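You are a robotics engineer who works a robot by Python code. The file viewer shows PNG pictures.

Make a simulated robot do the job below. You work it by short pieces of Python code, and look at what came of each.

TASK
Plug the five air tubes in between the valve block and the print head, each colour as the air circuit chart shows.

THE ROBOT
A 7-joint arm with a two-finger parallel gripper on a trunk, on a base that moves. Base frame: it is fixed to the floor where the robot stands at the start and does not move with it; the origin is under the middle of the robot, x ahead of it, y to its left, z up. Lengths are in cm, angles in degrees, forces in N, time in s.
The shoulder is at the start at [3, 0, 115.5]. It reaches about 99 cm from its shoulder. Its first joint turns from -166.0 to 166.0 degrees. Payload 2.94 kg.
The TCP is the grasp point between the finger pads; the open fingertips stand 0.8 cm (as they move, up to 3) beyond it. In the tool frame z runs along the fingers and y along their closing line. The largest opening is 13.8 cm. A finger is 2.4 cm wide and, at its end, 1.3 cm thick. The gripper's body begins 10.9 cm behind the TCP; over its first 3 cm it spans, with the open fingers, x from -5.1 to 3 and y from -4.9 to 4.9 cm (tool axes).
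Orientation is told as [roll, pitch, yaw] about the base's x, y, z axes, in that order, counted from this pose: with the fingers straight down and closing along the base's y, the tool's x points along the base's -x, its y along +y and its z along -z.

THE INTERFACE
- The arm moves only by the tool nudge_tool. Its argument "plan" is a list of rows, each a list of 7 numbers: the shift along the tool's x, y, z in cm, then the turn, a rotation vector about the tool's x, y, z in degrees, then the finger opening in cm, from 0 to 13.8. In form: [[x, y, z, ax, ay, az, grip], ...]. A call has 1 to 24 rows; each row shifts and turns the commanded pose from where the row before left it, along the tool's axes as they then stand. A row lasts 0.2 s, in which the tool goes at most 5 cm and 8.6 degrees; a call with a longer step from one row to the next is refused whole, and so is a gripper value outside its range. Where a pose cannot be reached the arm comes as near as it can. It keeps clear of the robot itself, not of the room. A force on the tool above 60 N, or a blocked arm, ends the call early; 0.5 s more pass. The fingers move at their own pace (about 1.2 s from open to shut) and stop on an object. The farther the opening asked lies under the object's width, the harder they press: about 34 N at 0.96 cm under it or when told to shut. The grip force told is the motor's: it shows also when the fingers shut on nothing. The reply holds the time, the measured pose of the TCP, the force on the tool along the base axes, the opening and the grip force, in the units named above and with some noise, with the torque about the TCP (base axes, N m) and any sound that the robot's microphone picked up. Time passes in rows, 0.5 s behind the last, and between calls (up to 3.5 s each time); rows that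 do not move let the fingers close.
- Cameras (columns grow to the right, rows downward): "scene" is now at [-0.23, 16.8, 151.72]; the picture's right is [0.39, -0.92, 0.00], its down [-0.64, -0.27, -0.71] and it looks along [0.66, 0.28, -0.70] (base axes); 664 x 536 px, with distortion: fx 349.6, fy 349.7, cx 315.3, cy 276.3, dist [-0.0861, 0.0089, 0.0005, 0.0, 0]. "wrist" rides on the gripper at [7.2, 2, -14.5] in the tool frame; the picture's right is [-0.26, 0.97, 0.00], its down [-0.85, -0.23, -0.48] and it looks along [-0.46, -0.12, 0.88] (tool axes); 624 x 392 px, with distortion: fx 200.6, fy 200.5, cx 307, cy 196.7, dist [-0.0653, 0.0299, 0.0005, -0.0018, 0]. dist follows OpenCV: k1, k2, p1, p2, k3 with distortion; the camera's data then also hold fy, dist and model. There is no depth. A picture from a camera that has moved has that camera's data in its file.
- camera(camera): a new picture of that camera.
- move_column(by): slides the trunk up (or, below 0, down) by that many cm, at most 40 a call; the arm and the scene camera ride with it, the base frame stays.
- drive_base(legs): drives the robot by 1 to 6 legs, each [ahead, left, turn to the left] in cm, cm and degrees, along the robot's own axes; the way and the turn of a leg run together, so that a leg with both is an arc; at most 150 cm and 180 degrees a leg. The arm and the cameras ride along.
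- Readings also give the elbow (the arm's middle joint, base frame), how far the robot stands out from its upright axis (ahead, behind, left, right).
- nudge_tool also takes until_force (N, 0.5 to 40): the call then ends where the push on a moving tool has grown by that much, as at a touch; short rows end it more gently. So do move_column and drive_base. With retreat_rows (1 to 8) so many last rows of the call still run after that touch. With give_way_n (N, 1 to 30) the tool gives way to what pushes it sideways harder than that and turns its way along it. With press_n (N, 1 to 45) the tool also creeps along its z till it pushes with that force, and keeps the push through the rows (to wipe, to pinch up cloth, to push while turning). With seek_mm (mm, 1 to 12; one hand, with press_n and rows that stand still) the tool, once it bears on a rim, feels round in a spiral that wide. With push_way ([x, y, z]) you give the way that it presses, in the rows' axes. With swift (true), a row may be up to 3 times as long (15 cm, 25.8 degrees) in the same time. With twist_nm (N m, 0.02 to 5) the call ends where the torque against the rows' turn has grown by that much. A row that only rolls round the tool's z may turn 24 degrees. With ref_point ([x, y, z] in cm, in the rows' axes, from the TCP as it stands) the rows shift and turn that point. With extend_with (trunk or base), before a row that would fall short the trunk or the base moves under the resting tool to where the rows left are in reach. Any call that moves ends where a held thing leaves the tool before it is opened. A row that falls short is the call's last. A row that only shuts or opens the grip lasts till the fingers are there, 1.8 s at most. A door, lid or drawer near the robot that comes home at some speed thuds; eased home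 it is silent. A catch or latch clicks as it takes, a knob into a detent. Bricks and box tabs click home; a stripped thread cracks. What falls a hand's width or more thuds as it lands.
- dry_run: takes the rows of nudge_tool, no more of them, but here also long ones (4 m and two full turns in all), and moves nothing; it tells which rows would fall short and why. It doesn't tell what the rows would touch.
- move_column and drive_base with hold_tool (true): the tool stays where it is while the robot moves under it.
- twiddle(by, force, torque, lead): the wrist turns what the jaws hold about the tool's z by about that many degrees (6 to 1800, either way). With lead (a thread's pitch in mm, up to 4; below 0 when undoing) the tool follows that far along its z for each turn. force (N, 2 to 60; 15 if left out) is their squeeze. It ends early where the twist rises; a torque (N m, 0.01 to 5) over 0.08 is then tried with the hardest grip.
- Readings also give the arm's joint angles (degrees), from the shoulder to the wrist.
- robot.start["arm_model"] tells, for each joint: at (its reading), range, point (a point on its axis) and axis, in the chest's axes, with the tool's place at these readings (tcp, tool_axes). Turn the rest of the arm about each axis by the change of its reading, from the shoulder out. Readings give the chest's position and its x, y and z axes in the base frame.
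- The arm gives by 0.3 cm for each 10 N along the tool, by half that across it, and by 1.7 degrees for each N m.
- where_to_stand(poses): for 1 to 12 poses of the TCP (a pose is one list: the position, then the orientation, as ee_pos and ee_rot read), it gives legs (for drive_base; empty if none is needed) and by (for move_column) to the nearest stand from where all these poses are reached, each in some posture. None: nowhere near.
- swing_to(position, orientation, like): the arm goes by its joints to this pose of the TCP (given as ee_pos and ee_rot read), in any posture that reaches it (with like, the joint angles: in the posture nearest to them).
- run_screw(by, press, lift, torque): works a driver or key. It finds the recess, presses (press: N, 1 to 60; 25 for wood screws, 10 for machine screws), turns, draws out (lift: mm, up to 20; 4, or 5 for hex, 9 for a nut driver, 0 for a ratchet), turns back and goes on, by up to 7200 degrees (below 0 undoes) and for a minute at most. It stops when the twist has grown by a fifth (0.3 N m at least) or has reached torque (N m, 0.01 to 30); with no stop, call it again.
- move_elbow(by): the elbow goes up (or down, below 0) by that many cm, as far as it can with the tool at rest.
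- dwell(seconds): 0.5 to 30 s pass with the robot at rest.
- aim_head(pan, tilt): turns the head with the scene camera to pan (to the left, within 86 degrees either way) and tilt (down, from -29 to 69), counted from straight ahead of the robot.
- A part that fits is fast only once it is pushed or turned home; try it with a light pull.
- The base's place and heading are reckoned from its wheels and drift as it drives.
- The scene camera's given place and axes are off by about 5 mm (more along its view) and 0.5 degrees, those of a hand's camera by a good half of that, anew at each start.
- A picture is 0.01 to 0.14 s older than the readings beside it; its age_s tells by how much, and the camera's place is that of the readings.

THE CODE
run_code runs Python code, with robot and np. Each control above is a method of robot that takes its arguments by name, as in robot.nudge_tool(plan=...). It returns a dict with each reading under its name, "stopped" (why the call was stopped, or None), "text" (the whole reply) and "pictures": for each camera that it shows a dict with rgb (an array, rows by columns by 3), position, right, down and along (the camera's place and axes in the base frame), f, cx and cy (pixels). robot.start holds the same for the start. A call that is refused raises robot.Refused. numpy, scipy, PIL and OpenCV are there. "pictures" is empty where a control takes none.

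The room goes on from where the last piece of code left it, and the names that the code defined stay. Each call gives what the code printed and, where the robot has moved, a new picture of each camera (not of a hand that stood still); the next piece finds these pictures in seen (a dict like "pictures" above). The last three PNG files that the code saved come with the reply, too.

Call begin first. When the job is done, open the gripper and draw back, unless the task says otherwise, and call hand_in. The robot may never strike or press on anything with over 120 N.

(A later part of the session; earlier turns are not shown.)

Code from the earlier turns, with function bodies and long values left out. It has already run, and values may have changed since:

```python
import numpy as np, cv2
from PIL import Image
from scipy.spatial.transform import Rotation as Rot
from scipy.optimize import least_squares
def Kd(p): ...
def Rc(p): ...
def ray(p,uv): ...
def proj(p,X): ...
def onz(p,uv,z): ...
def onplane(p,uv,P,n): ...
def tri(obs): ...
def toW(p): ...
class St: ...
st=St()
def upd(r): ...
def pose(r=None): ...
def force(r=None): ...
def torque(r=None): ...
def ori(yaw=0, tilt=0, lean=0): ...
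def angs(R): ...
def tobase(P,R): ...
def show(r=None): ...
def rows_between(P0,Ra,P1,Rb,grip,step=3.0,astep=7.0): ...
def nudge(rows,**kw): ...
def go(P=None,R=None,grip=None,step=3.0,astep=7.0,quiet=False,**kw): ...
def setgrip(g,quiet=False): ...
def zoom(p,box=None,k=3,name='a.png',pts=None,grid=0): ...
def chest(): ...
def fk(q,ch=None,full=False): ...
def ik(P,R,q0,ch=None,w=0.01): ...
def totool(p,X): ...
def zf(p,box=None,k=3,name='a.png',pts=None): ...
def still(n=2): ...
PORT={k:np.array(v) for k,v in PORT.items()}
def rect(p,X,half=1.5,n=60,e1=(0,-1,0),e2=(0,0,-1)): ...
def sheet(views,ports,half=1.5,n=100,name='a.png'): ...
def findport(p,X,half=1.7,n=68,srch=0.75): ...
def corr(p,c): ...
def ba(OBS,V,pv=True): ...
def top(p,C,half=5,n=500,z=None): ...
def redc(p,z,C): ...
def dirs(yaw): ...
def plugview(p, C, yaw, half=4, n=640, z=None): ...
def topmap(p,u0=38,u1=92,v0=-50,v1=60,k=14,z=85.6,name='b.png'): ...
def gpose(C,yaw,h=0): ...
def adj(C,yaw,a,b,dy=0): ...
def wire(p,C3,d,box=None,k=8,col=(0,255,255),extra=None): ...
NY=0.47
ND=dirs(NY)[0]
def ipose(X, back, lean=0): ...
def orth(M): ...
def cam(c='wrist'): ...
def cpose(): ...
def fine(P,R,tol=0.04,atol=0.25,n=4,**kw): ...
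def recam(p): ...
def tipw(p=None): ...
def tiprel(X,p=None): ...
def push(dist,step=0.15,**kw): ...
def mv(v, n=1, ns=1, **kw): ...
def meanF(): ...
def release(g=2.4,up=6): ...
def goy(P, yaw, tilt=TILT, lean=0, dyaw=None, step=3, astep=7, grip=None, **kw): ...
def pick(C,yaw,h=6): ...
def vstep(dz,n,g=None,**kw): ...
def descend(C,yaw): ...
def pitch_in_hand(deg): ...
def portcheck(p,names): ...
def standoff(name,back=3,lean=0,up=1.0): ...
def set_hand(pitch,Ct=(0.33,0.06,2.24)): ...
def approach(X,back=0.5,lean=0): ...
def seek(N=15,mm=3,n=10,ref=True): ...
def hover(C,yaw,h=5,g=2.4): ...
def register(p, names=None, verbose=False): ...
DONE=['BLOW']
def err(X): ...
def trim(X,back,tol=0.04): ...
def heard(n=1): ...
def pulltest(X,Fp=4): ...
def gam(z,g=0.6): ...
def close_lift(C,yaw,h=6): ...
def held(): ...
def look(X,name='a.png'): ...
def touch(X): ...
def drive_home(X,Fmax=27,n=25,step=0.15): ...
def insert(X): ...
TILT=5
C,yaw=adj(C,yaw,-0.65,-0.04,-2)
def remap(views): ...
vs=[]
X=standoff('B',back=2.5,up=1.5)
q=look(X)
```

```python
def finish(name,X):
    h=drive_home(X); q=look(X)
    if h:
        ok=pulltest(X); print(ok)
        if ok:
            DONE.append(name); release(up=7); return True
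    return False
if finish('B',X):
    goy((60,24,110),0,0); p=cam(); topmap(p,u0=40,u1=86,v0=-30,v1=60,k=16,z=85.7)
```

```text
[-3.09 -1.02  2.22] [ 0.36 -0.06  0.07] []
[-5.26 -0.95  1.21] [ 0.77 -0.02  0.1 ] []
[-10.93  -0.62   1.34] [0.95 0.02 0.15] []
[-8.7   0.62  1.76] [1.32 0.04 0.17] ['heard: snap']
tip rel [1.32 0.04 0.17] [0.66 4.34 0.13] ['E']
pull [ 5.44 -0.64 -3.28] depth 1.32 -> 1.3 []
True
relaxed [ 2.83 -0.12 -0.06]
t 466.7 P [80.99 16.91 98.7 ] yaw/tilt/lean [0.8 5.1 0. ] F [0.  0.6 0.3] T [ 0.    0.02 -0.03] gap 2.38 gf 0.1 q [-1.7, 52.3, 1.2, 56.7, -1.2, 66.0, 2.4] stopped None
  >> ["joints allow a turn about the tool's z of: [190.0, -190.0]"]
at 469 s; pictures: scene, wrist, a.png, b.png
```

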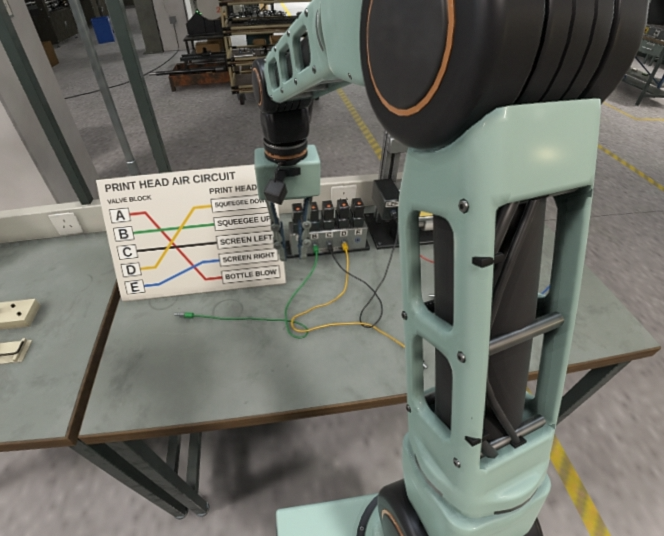

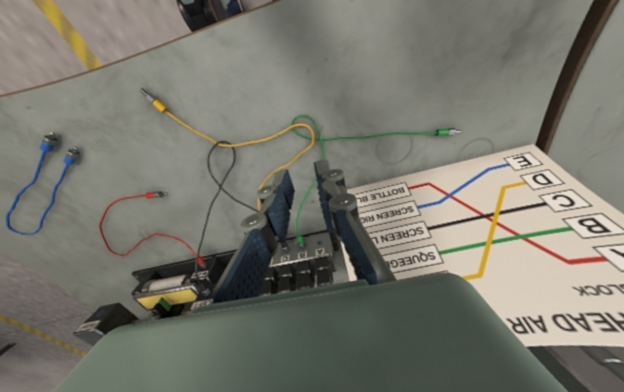

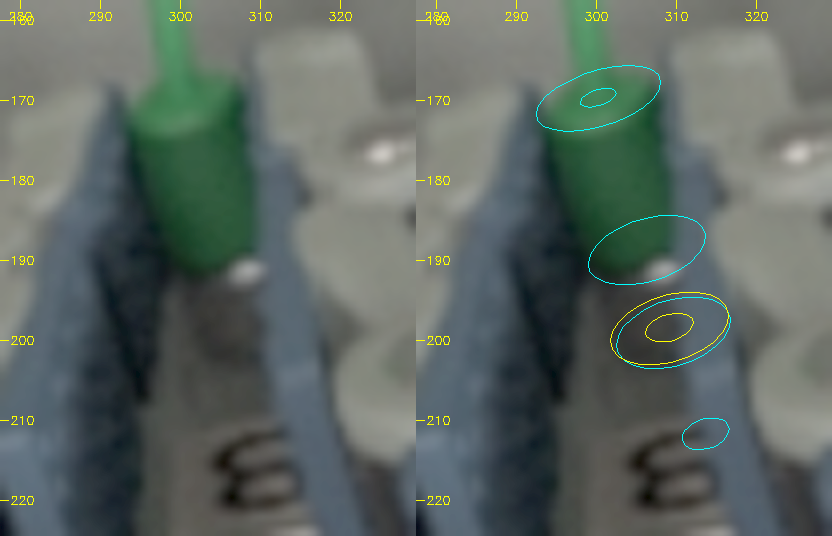

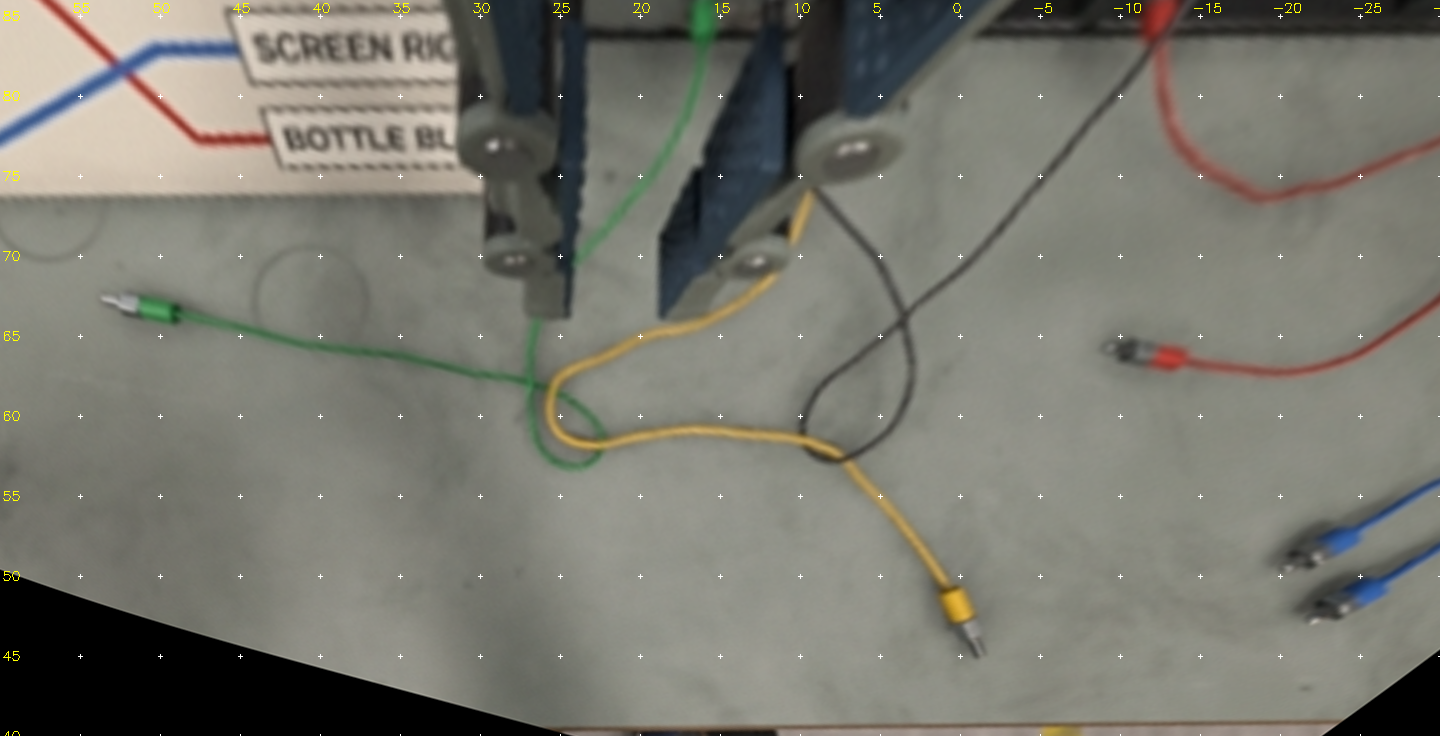

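```python
AIM=np.array([0,0.08,0.42])
C=np.array([48.3,0.2]); yaw=-156
goy(gpose(C,yaw,12)[0],yaw,TILT)
p=hover(C,yaw,h=7)
```

```text
t 475.2 P [48.08  0.08 95.44] yaw/tilt/lean [-156.1    4.9    0.2] F [-0.3 -0.6 -0.6] T [ 0.02 -0.01 -0.01] gap 2.38 gf 0.1 q [-3.0, 19.3, -25.9, 124.0, 6.8, 42.1, 129.3] stopped None
  >> ['mean force: [0.18, -1.0, -0.47]', "joints allow a turn about the tool's z of: [90.0, -360.0]"]
at 475 s; pictures: scene, wrist, a.png
```

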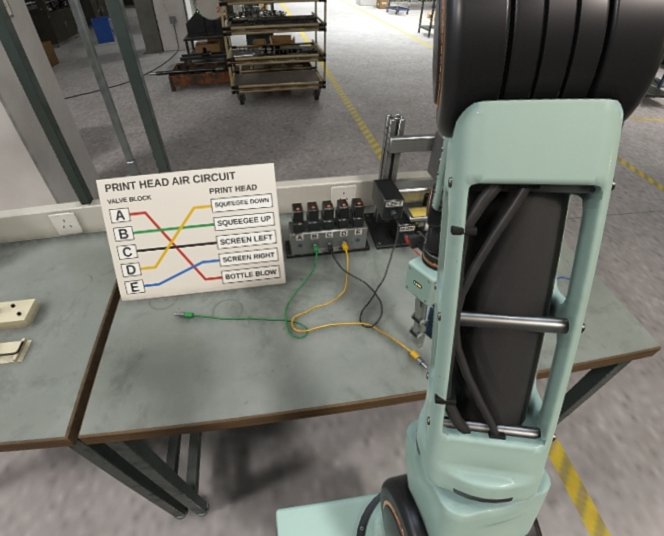

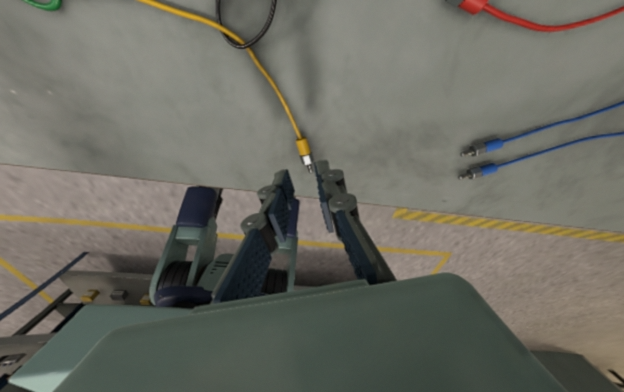

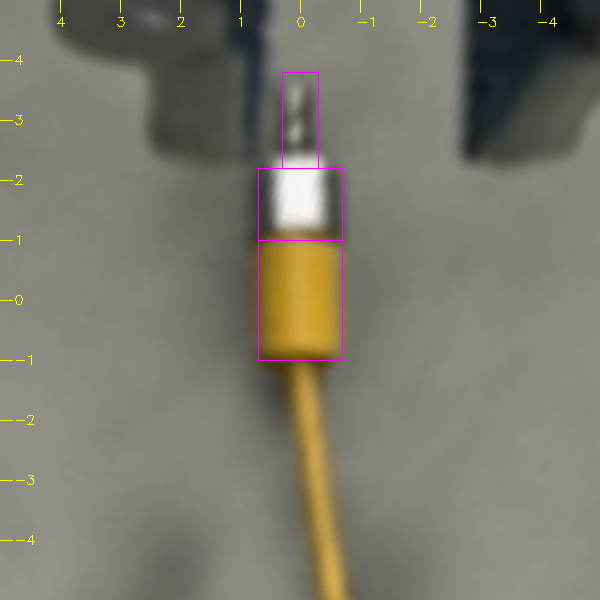

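```python
C,yaw=adj(C,yaw,-0.03,0.0,1); st.yaw=yaw
p0,p1=pick(C,yaw,h=4); held()
goy((52,-10,92.5),-110,TILT,step=1.5,astep=6,until_force=4); held()
goy((56,-20,92.5),-90,TILT,step=1.5,astep=6,until_force=4); held(); show()
```

```text
touch True [ 0.11 -0.01 -2.27] 88.00051335048988
plug in tool [0.28 0.   1.98]
touch2 True 87.95028222958153
F [-0.02 -0.31 -0.19] gap 1.65
[48.05  0.04 87.92] [-155.36    5.03   -0.43]
plug in tool [0.49 0.05 1.88] [-1.    0.    0.09]
t 486.3 P [48.27 -0.06 92.05] yaw/tilt/lean [-155.3    5.    -0.4] F [-0.2  0.5 -0.8] T [-0.   -0.02 -0.01] gap 1.65 gf 33.8 q [-1.3, 24.5, -24.5, 124.4, 10.7, 37.4, 125.3] stopped None
  >> ['mean force: [0.02, -0.16, -0.08]', "joints allow a turn about the tool's z of: [90.0, -360.0]"]
t 495.8 P [ 55.96 -19.84  92.67] yaw/tilt/lean [-90.5   5.3  -0.1] F [ 0.3 -0.1 -0.2] T [-0.02  0.01  0.03] gap 1.65 gf 33.9 q [30.4, 37.8, -9.1, 95.4, 2.0, 43.9, 51.7] stopped None
  >> ["joints allow a turn about the tool's z of: [160.0, -270.0]"]
at 496 s; pictures: scene, wrist, a.png
```

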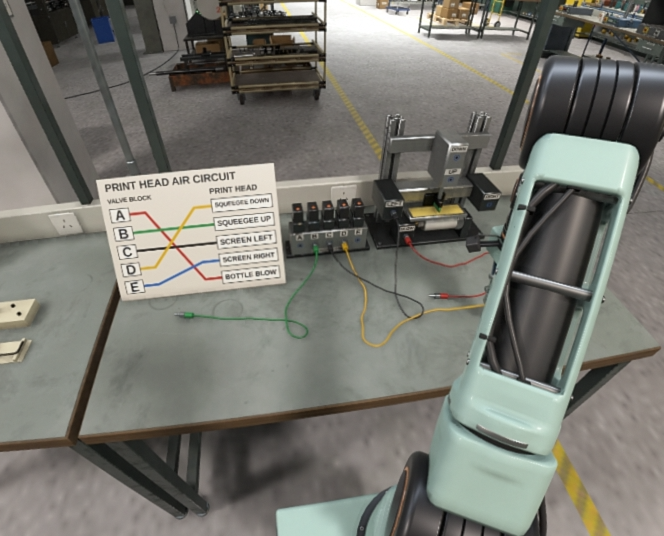

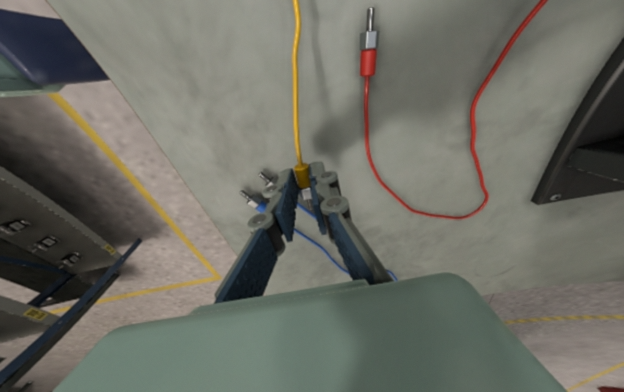

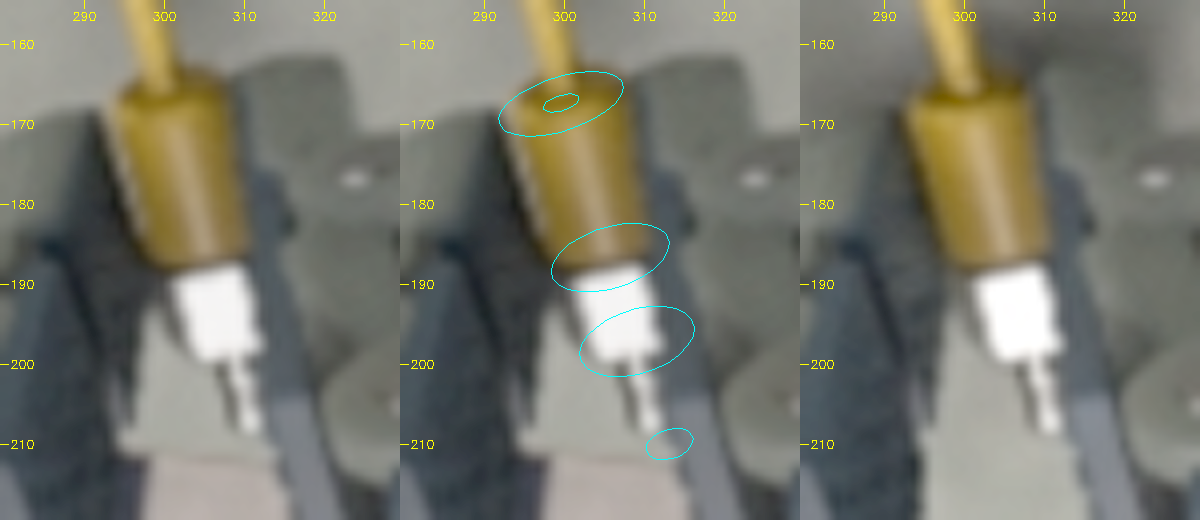

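```python
goy((54.5,-13,89.3),-92,TILT,step=1.5)
r=vstep(-0.25,8,until_force=2.5); print(r['stopped'],cpose()[0])
setgrip(2.6,True); vstep(1,3); vstep(3,4)
q=cam(); topmap(q,u0=42,u1=80,v0=-35,v1=25,k=14,z=85.9)
goy((56,10,110),-20,TILT)
C=np.array([66.6,50.2]); yaw=80
goy((60,40,105),yaw,TILT)
p=hover(C,yaw,h=7)
```

```text
stopped in row 7: the force on the tool changed by as much as was asked; the commanded pose now lies on the row's line, as far along as the tool got [ 54.05 -13.18  88.02]
t 510.3 P [66.73 50.5  95.24] yaw/tilt/lean [80.   4.9  0.2] F [ 0.1  0.  -0.4] T [-0.04  0.01  0.  ] gap 2.43 gf 0.0 q [-18.7, 52.9, 26.4, 66.3, -19.5, 61.8, -35.9] stopped None
  >> ['mean force: [0.19, -0.21, 0.47]', "joints allow a turn about the tool's z of: [240.0, -150.0]"]
at 510 s; pictures: scene, wrist, b.png, a.png
```

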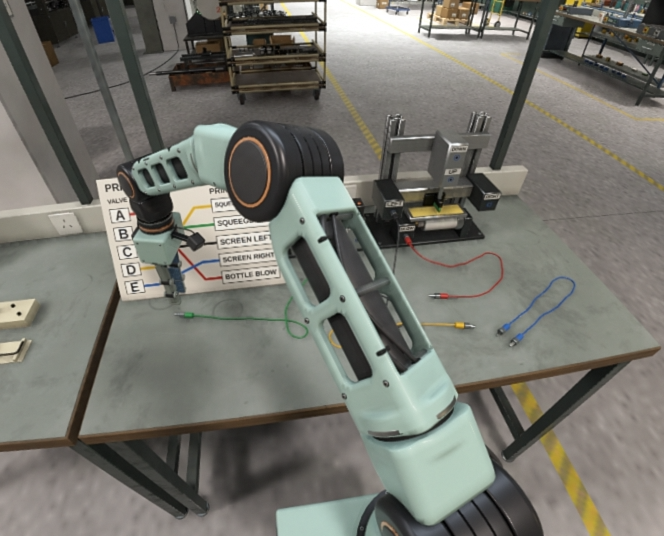

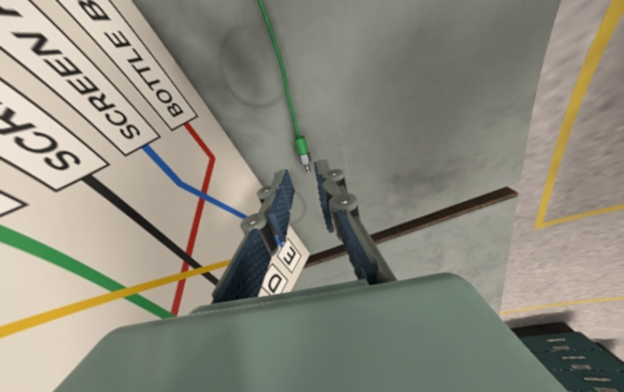

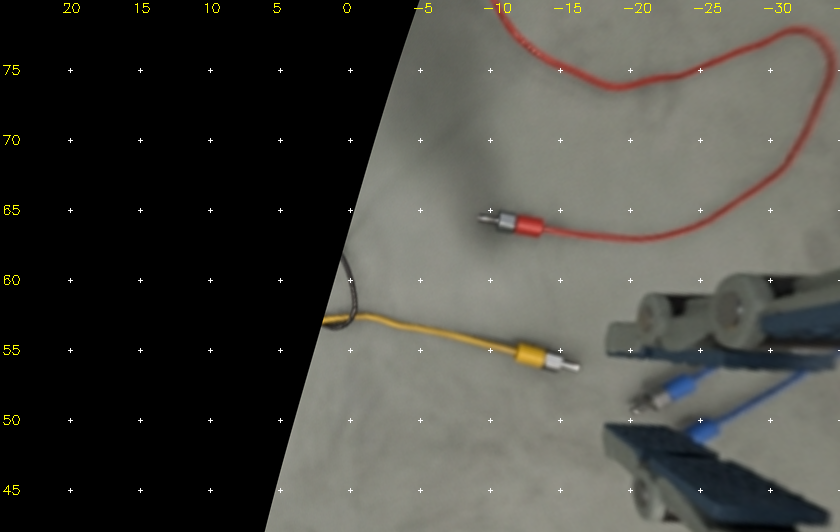

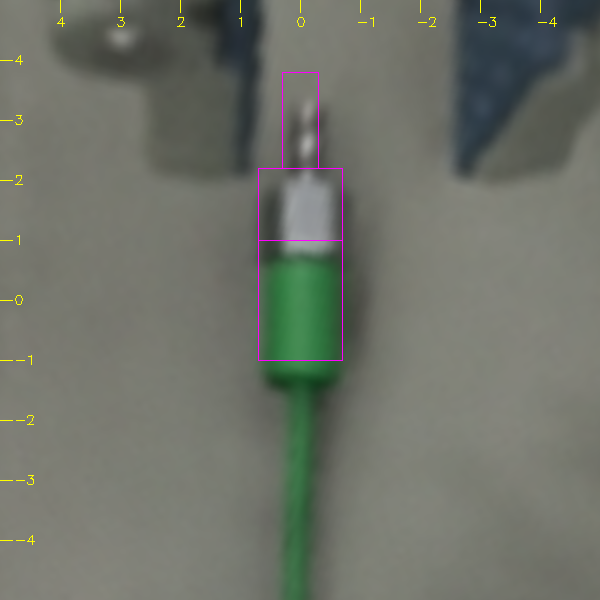

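```python
C,yaw=adj(C,yaw,-0.35,-0.02,-1.5); st.yaw=yaw
p0,p1=pick(C,yaw,h=6); held()
goy((58,40,102),70,TILT,step=1.5,astep=6); held()
goy((54,22,106),40,TILT,step=1.5,astep=6,until_force=5); held()
goy((58,6,108),10,TILT,step=1.5,astep=6,until_force=5); held(); show()
```

```text
touch True [-0.25 -0.08 -2.23] 88.03959156177046
plug in tool [ 0.25 -0.17  2.03]
touch2 True 87.99685895501179
F [-0.09 -0.07  0.18] gap 1.61
[66.4  49.96 88.  ] [78.67  5.09 -0.09]
plug in tool [0.25 0.05 1.98] [-1.    0.    0.09]
t 520.2 P [66.48 49.99 93.97] yaw/tilt/lean [78.7  4.9 -0.1] F [ 0.2  0.1 -0.7] T [ 0.   -0.01 -0.04] gap 1.61 gf 34.1 q [-18.7, 52.8, 25.4, 68.6, -19.3, 59.2, -34.7] stopped None
  >> ['mean force: [0.32, 0.1, -0.3]', "joints allow a turn about the tool's z of: [240.0, -150.0]"]
t 538.1 P [ 57.86   6.02 108.18] yaw/tilt/lean [9.7 5.  0.3] F [0.7 0.3 0.7] T [0.03 0.01 0.02] gap 1.61 gf 33.7 q [18.7, 11.5, 7.9, 107.6, 0.5, 56.5, -20.7] stopped None
  >> ["joints allow a turn about the tool's z of: [200.0, -160.0]"]
at 538 s; pictures: scene, wrist, a.png
```

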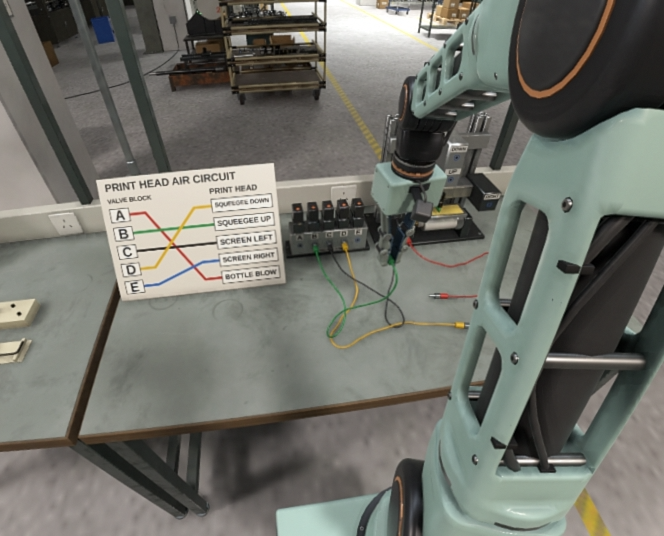

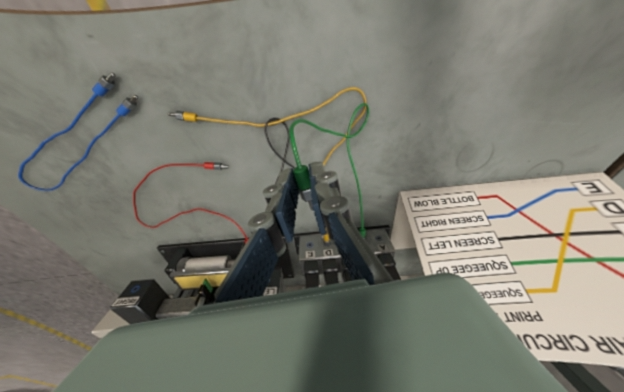

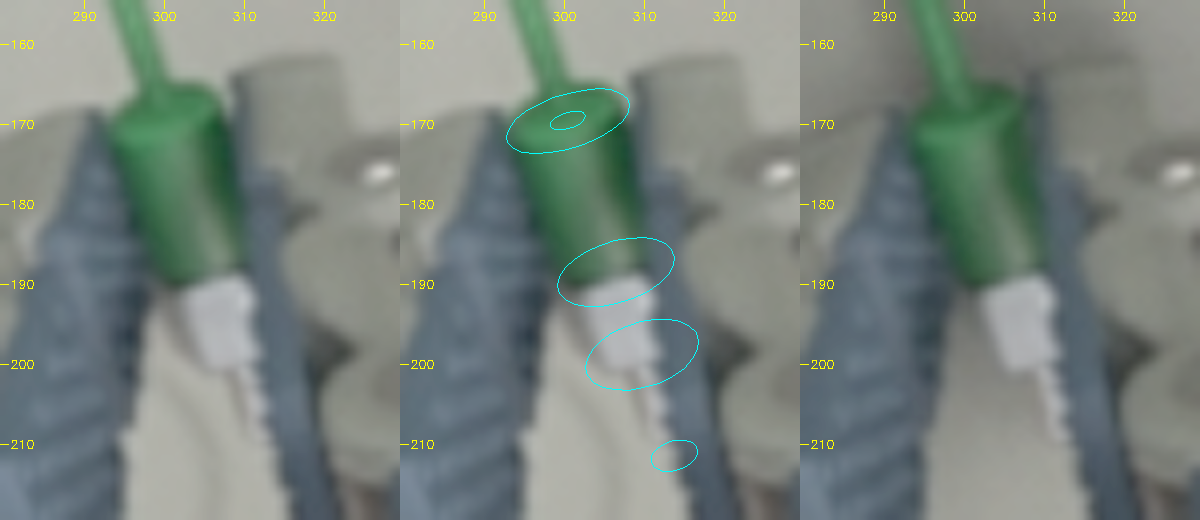

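```python
st.Ct=np.array([0.475,0.05,1.88])
r=upd(robot.drive_base(legs=[[0,-31,0]],hold_tool=True)); show(); held()
print(st.r['trunk travel left (down, up)'])
r=upd(robot.move_column(by=st.r['trunk travel left (down, up)'][1]-0.5,hold_tool=True)); show(); held(); print(chest()[0])
for k in ('UP','DOWN','RIGHT'):
    P,R=ipose(PORT[k]+AIM,-2.2); a=angs(R); print(k,goy(P,*a,step=5,dry=True), ik(P,R,[0,55,0,45,0,70,0]))
```

```text
t 544.9 P [ 58.2    6.27 108.03] yaw/tilt/lean [9.6 4.9 0.2] F [ 0.3 -0.4 -0.7] T [ 0.06 -0.03 -0.02] gap 1.61 gf 33.8 q [-12.7, 19.3, 19.1, 98.0, -9.0, 59.3, 25.3] stopped None
[-36.7, 8.7]
t 546.9 P [ 58.12   6.4  107.98] yaw/tilt/lean [9.6 4.9 0.1] F [ 0.1 -0.3 -0.1] T [ 0.03 -0.01 -0.02] gap 1.61 gf 33.8 q [-13.9, 25.2, 17.7, 103.9, -12.0, 47.9, 28.0] stopped None
[ 11.03 -16.56 122.63]
UP every row is in reach (array([ 1.32, 55.81,  0.09, 46.76,  0.07, 72.33, -1.67]), np.float64(4.500877673418196e-06))
DOWN every row is in reach (array([ 1.22, 54.97, -0.17, 38.52,  0.28, 81.42, -1.72]), np.float64(7.477888438322217e-05))
RIGHT every row is in reach (array([ 12.61,  65.01,  -1.27,  43.15,   2.54,  66.91, -14.37]), np.float64(1.6877169111734203e-05))
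at 547 s; pictures: scene, wrist
```

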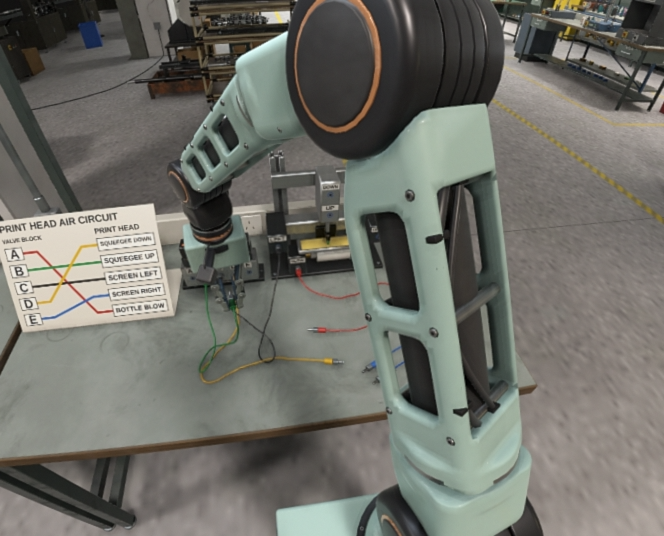

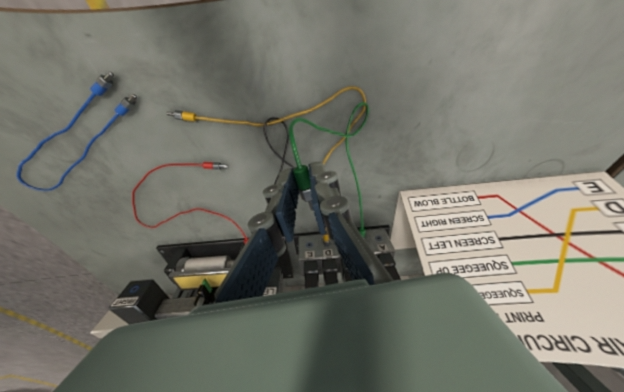

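```python
vs=[]
for P,a in [((66,-6,109),(0.5,20)),((69,-12,108.5),(0.5,22)),((71,-15.6,108.5),(0.5,22)),((75,-16,108.6),(0.5,8))]:
    goy(P,*a,step=1.5,until_force=4); still(); held(); vs.append(cam())
print(meanF()); remap(vs)
for q in vs: portcheck(q,['UP','DOWN','RIGHT','A','E'])
q=cam(); Image.fromarray(gam(np.hstack([wire(q,q['P']+q['R']@st.Ct,q['R']@st.dt,box=(278,158,330,225)),zoom(p1,(278,158,330,225),8,None,grid=10)]))).save('a.png')
```

```text
[-0.68  0.16  0.01]
remap [ 0.19  0.08  0.06 -0.14] ['A', 'RIGHT', 'A', 'E', 'UP', 'RIGHT', 'A', 'E', 'UP', 'RIGHT', 'E', 'UP'] rms 0.6021137503355831
RIGHT [ 0.   -0.13 -0.3 ] 0.15; A [ 0.    0.24 -0.41] 0.06; 
UP [ 0.   -0.06  0.08] 0.01; RIGHT [ 0.   -0.04  0.02] 0.13; A [ 0.   -0.13  0.16] 0.07; E [ 0.   -0.04  0.14] 0.04; 
UP [0.   0.1  0.05] 0.02; RIGHT [0.   0.18 0.12] 0.07; A [ 0.   -0.03 -0.02] 0.13; E [0.   0.01 0.06] 0.07; 
UP [ 0.   -0.01 -0.18] 0.05; RIGHT [ 0.   -0.1  -0.21] 0.17; E [ 0.    0.22 -0.35] 0.09;
at 564 s; pictures: scene, wrist, a.png
```

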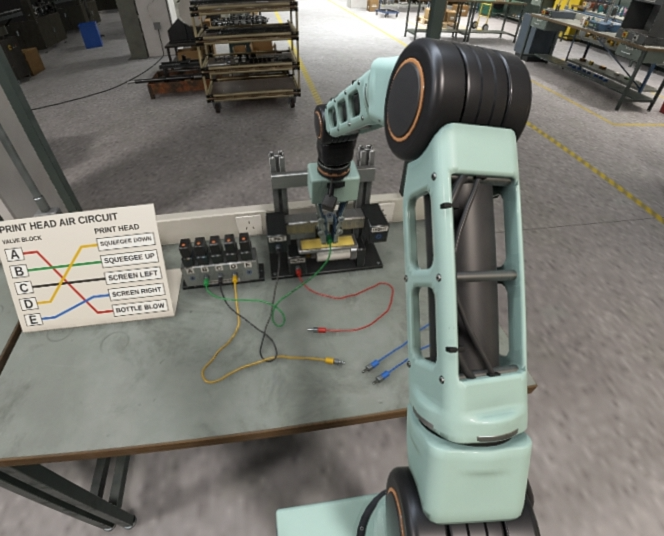

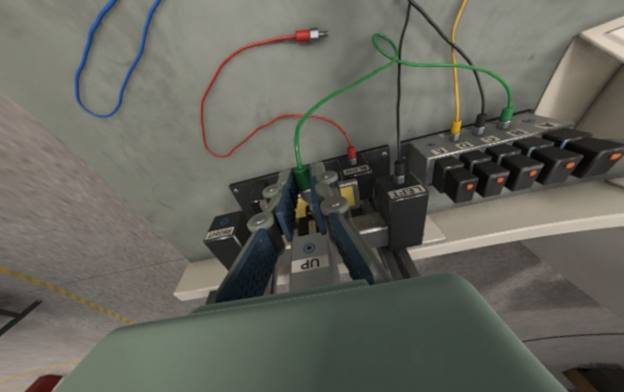

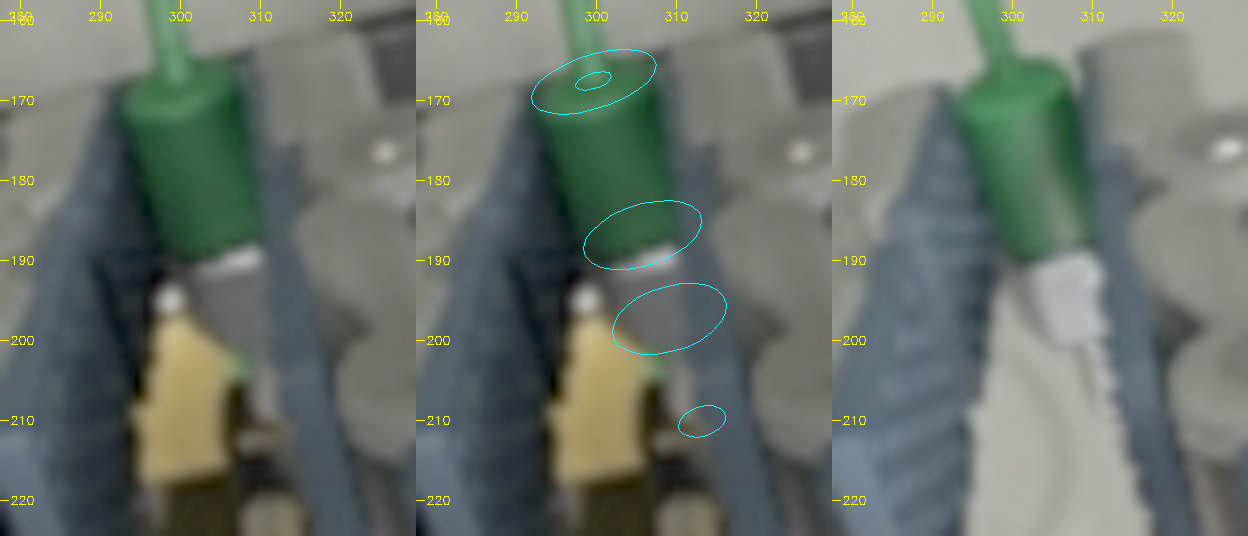

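```python
sc=cam('scene')
Image.fromarray(np.hstack([zoom(q,(340,20,460,110),7,None,grid=10),zoom(sc,(225,265,345,355),7,None,grid=10)])).save('a.png')
```

```text
at 564 s; pictures: a.png
```

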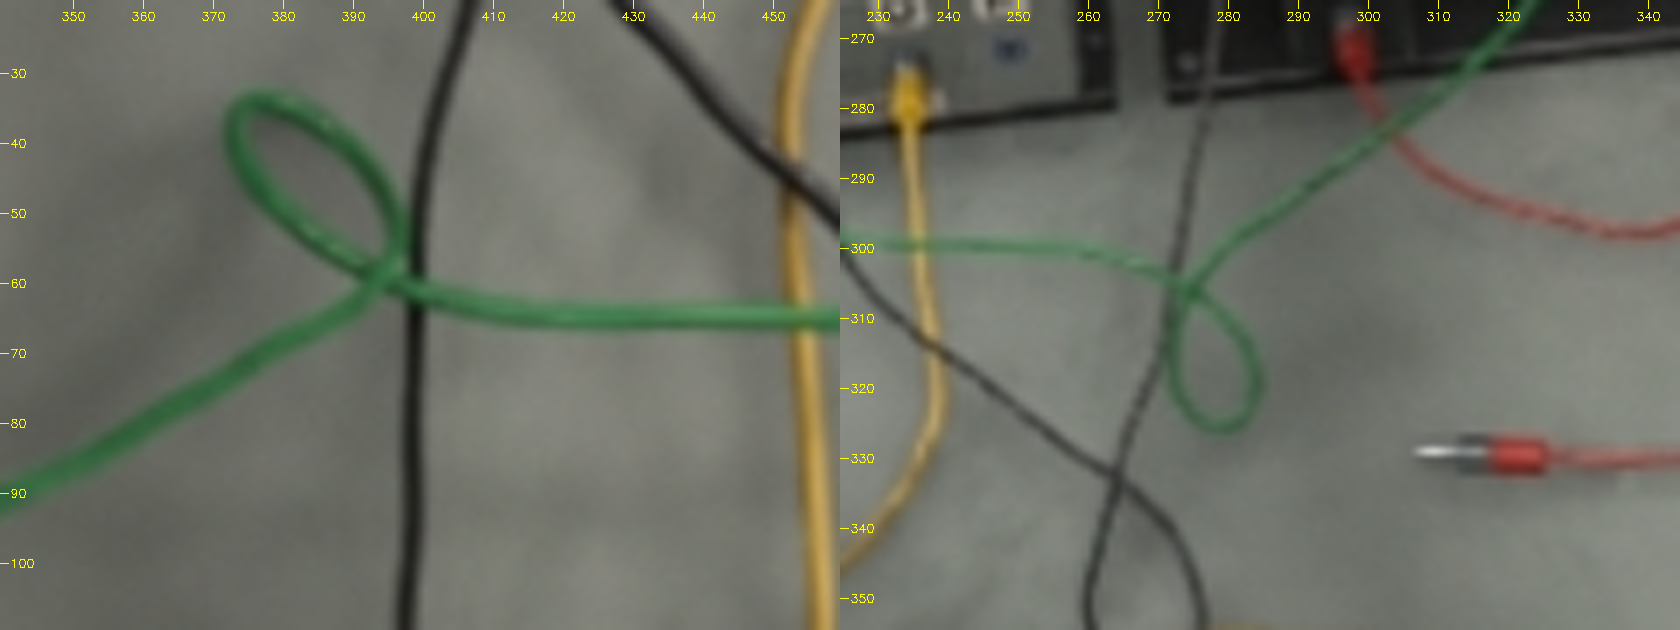

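```python
AIM=np.array([0,0.08,0.36])
X=standoff('UP',back=2.5,up=0); held()
touch(X); q=look(X)
```

```text
t 566.5 P [ 78.36 -17.84 108.59] yaw/tilt/lean [0.6 5.  0.1] F [0.1 0.  0.4] T [-0.01  0.01 -0.03] gap 1.61 gf 33.6 q [8.0, 46.3, 12.2, 65.4, -9.7, 64.3, 3.5] stopped None
  >> ['mean force: [-0.01, 0.05, -0.03]', "joints allow a turn about the tool's z of: [190.0, -190.0]"]
trimmed [-0.48  0.01  0.  ]
True [2.7  0.58 0.5 ] []
[2.49 0.12 0.32] [ 0.48 -0.02  0.06]
tip rel [ 0.48 -0.02  0.06] [0.51 4.99 0.02] ['DOWN']
at 575 s; pictures: scene, wrist, a.png
```

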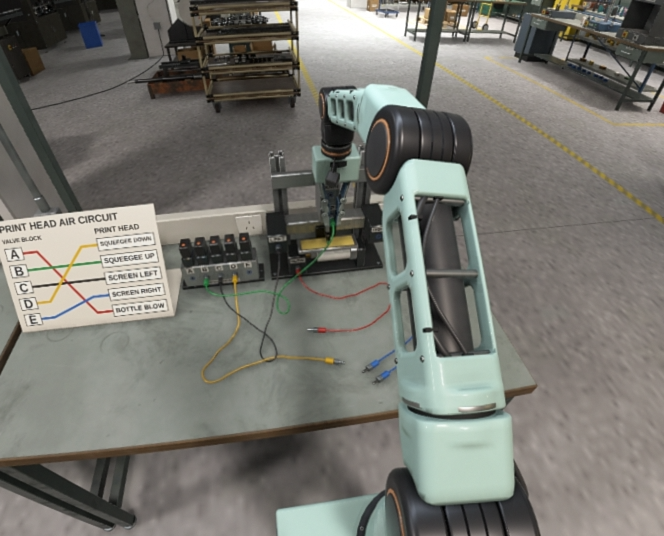

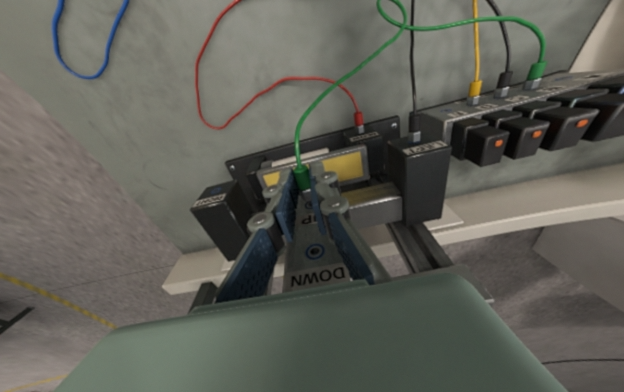

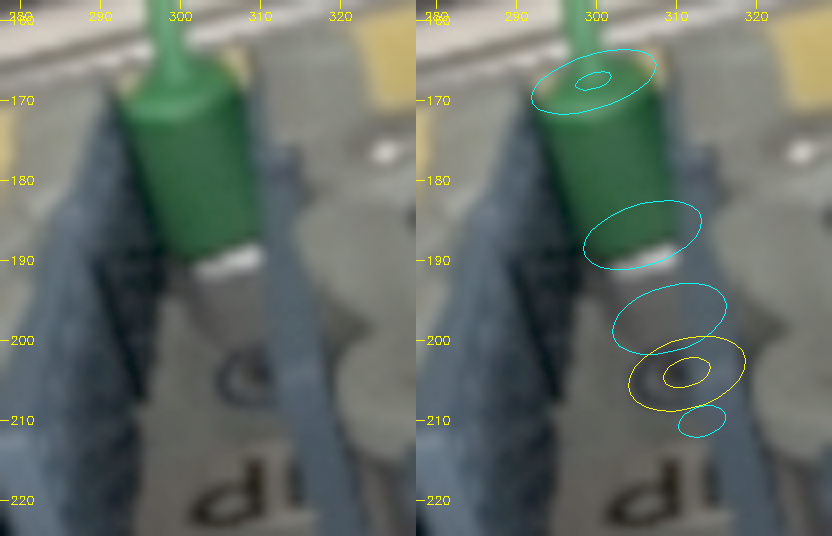

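```python
if finish('UP',X):
    goy((66,-19,117),0,5)
    C=np.array([54.7,-12.9]); yaw=-104
    goy(gpose(C,yaw,20)[0],yaw,TILT)
    Image.open('a.png').save('b.png')
    p=hover(C,yaw,h=7)
```

```text
[-2.32 -0.2   0.24] [ 0.45 -0.01  0.09] []
[-5.96 -0.2   0.16] [ 0.7   0.03 -0.02] []
[-10.46   0.52   0.15] [0.86 0.13 0.02] []
[-8.88  0.55  0.35] [1.24 0.06 0.12] ['heard: snap']
tip rel [1.24 0.06 0.12] [0.54 4.03 0.09] []
pull [5.09 0.28 0.16] depth 1.24 -> 1.41 []
True
relaxed [0.55 0.08 0.22]
t 598.6 P [ 81.82 -17.76 115.95] yaw/tilt/lean [0.6 4.8 0. ] F [0.2 1.1 0.5] T [-0.02  0.01  0.04] gap 2.4 gf 0.1 q [5.5, 51.9, 11.7, 43.1, -9.3, 80.9, 2.0] stopped None
  >> ["joints allow a turn about the tool's z of: [180.0, -180.0]"]
t 605.3 P [ 54.76 -13.2   95.42] yaw/tilt/lean [-104.     5.1    0. ] F [1.  0.9 0.4] T [-0.01  0.01  0.01] gap 2.4 gf 0.1 q [-10.7, 31.4, -3.5, 119.6, -5.5, 31.0, 116.6] stopped None
  >> ['mean force: [-0.2, 0.19, 0.26]', "joints allow a turn about the tool's z of: [110.0, -340.0]"]
at 605 s; pictures: scene, wrist, b.png, a.png
```

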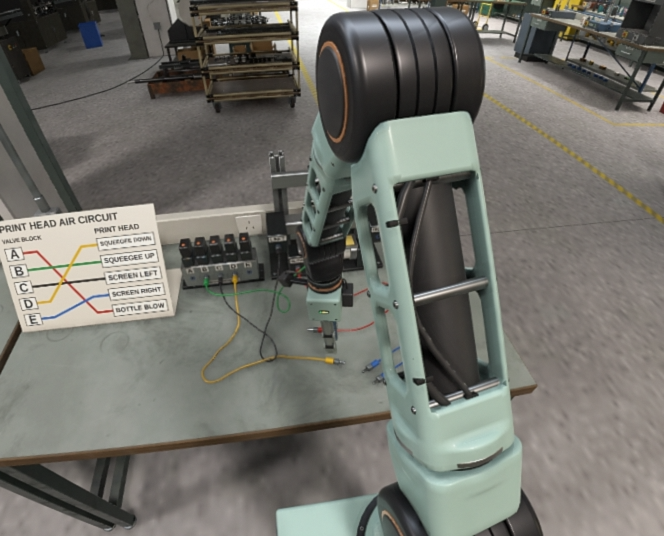

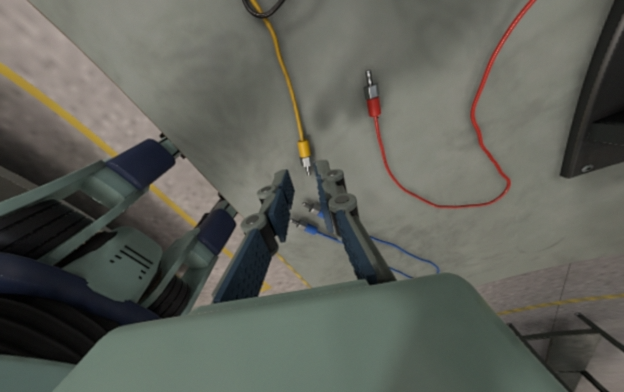

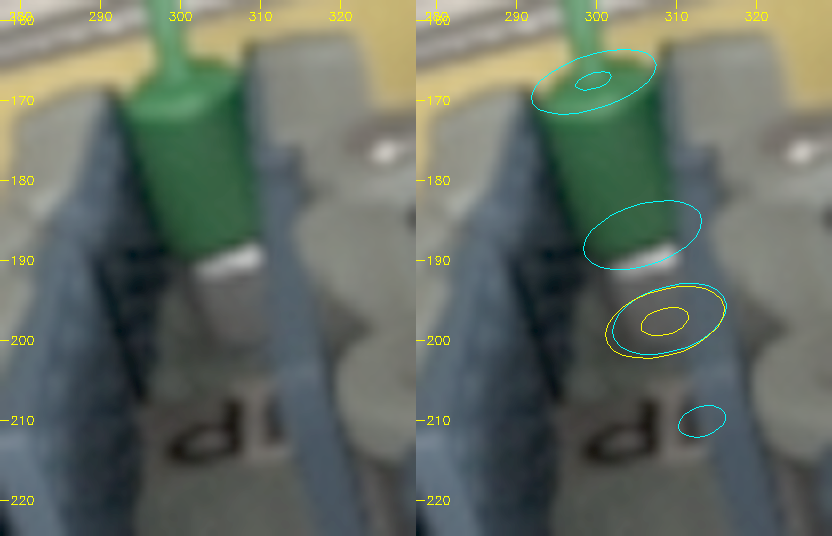

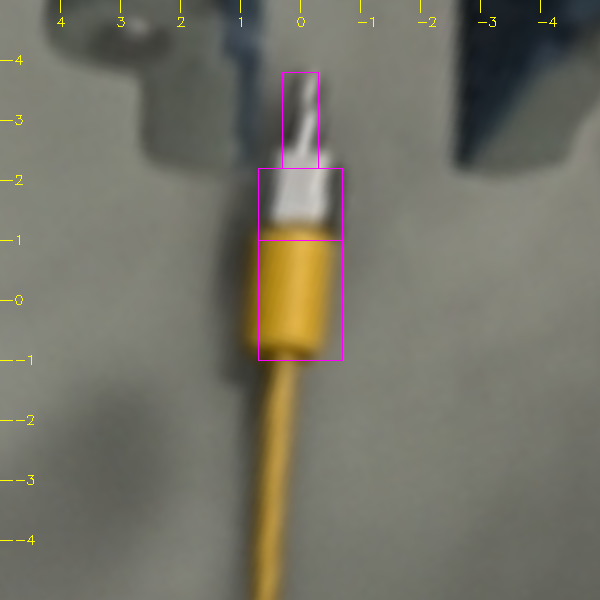

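```python
C,yaw=adj(C,yaw,0.12,0.2,-4.5); st.yaw=yaw
p0,p1=pick(C,yaw,h=6); held()
goy((56,-12,103),-60,TILT,step=1.5,astep=6,until_force=4); held()
goy((62,-14,113),-10,TILT,step=1.5,astep=6,until_force=4); held(); print(meanF())
```

```text
touch True [-0.21 -0.01 -2.22] 88.0535678121592
plug in tool [0.46 0.24 2.02]
touch2 True 88.01254921170705
F [-0.26  0.13  2.32] gap 1.65
[ 54.51 -13.33  88.03] [-108.19    5.08    0.18]
plug in tool [0.54 0.05 1.99] [-1.    0.    0.09]
t 614.9 P [ 54.67 -13.33  94.02] yaw/tilt/lean [-108.3    5.     0.1] F [0.9 0.  0. ] T [0.02 0.02 0.  ] gap 1.65 gf 34.3 q [-12.6, 33.7, -5.8, 119.5, -2.8, 29.1, 118.5] stopped None
  >> ['mean force: [0.13, 0.14, -0.29]', "joints allow a turn about the tool's z of: [110.0, -340.0]"]
[ 0.    0.23 -0.17]
at 625 s; pictures: scene, wrist, a.png
```

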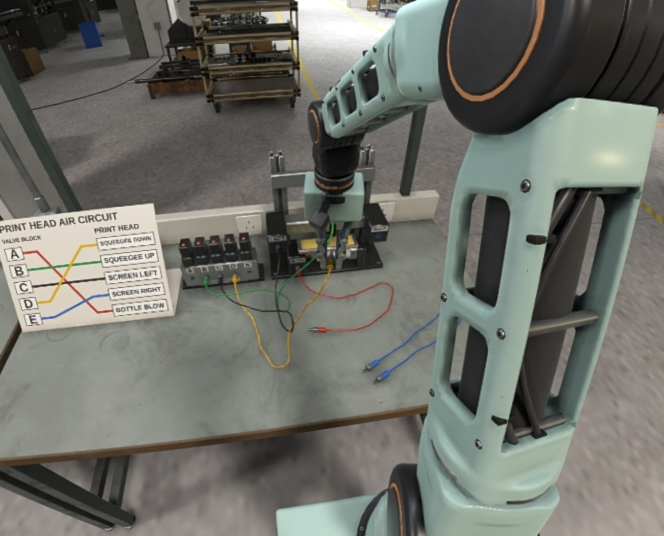

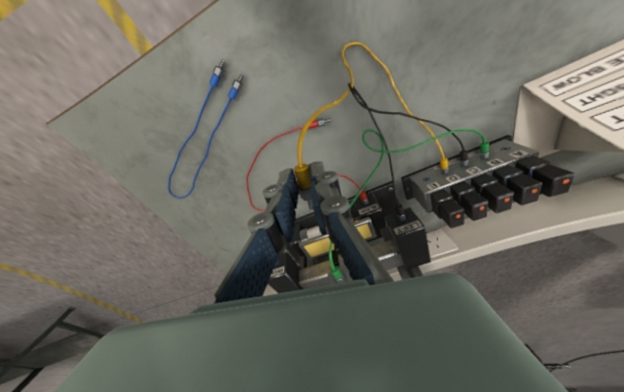

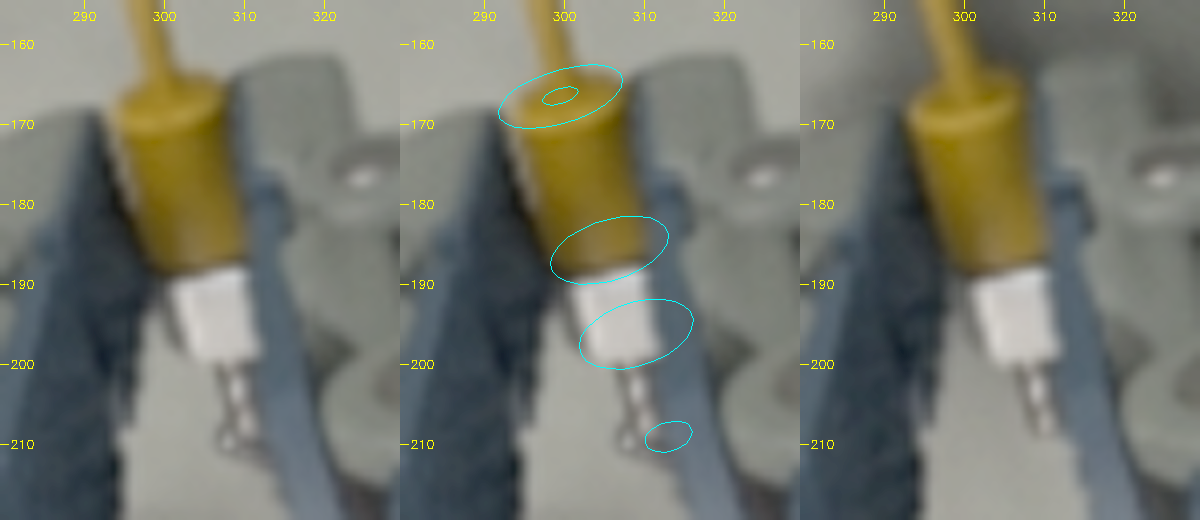

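```python
def ipose(X,back,lean=0):
    tl=np.degrees(np.arctan2(st.dt[2],-st.dt[0])); dy=np.degrees(np.arcsin(st.dt[1]))
    R=ori(NY-dy,tl,lean); tip=st.Ct+3.8*st.dt
    return X-back*ND-R@tip,R
st.Ct=np.array([0.56,0.05,1.88])
goy((70,-16,115),0.5,TILT,step=1.5,until_force=4); held()
goy((76,-16,114.7),0.5,TILT,step=1.5,until_force=4); held(); print(meanF())
q=cam(); portcheck(q,['DOWN','RIGHT'])
Image.fromarray(gam(np.hstack([wire(q,q['P']+q['R']@st.Ct,q['R']@st.dt,box=(278,158,330,225)),zoom(p0,(278,158,330,225),8,None,grid=10)]))).save('a.png')
```

```text
[-0.14  0.39 -0.28]
DOWN [ 0.    0.11 -0.13] 0.08; RIGHT [ 0.   -0.01 -0.11] 0.18;
at 632 s; pictures: scene, wrist, a.png
```

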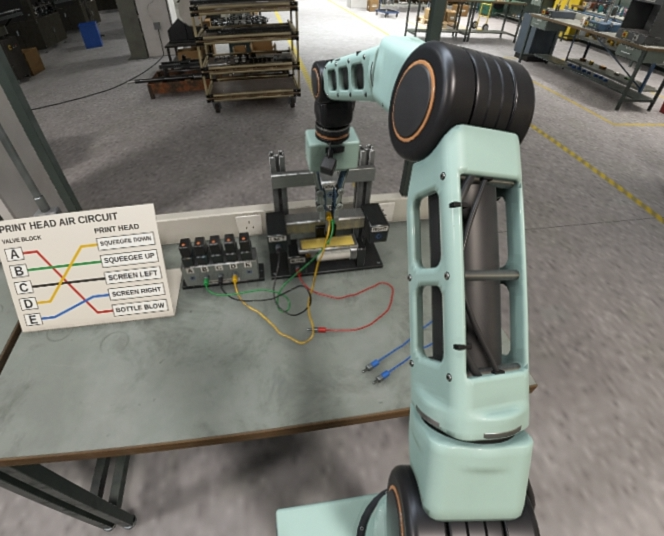

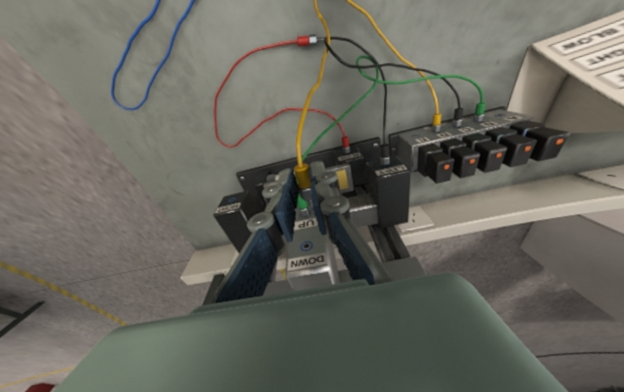

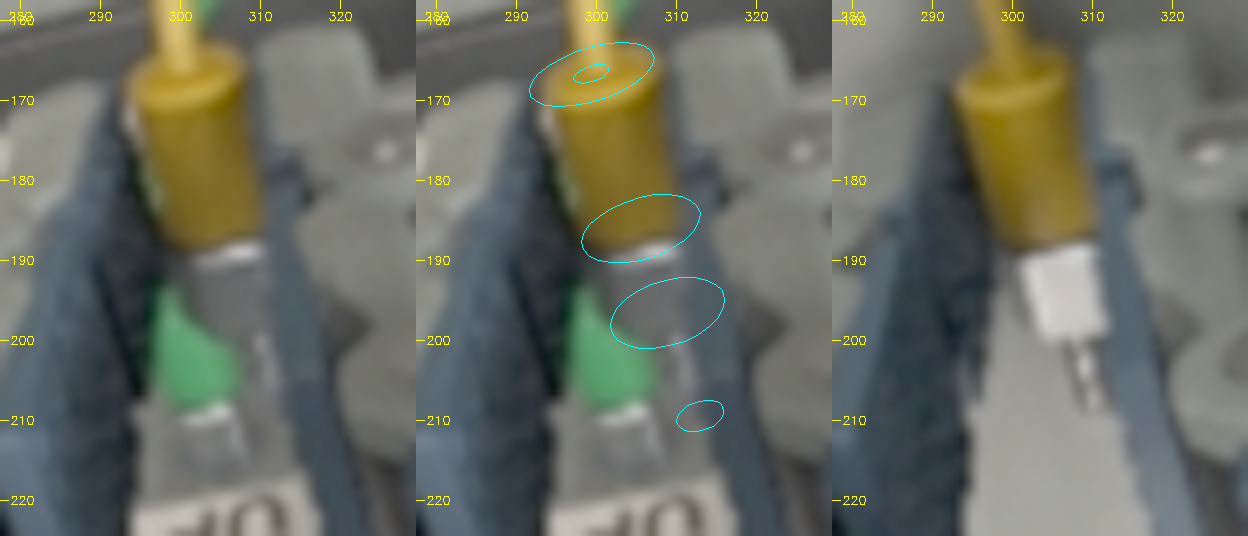

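```python
st.Ct=np.array([0.56,0.08,1.88]); st.dt=np.array([st.dt[0],-0.048,st.dt[2]]); st.dt/=np.linalg.norm(st.dt)
AIM=np.array([0,0.14,0.42])
X=standoff('DOWN',back=2.5,up=0); held()
touch(X); q=look(X)
```

```text
t 633.4 P [ 78.77 -17.81 114.75] yaw/tilt/lean [3.  5.  0.1] F [-0.5 -1.1 -0.1] T [-0.   -0.02 -0.01] gap 1.65 gf 34.0 q [10.5, 44.8, 18.1, 58.7, -13.1, 73.2, 2.3] stopped None
  >> ["joints allow a turn about the tool's z of: [190.0, -190.0]"]
trimmed [-0.3  -0.02 -0.01]
True [-0.76 -1.29  0.1 ] []
[-0.65 -1.72 -0.31] [ 0.31 -0.09 -0.08]
tip rel [ 0.31 -0.09 -0.08] [ 2.77  4.9  -0.21] []
at 640 s; pictures: scene, wrist, a.png
```

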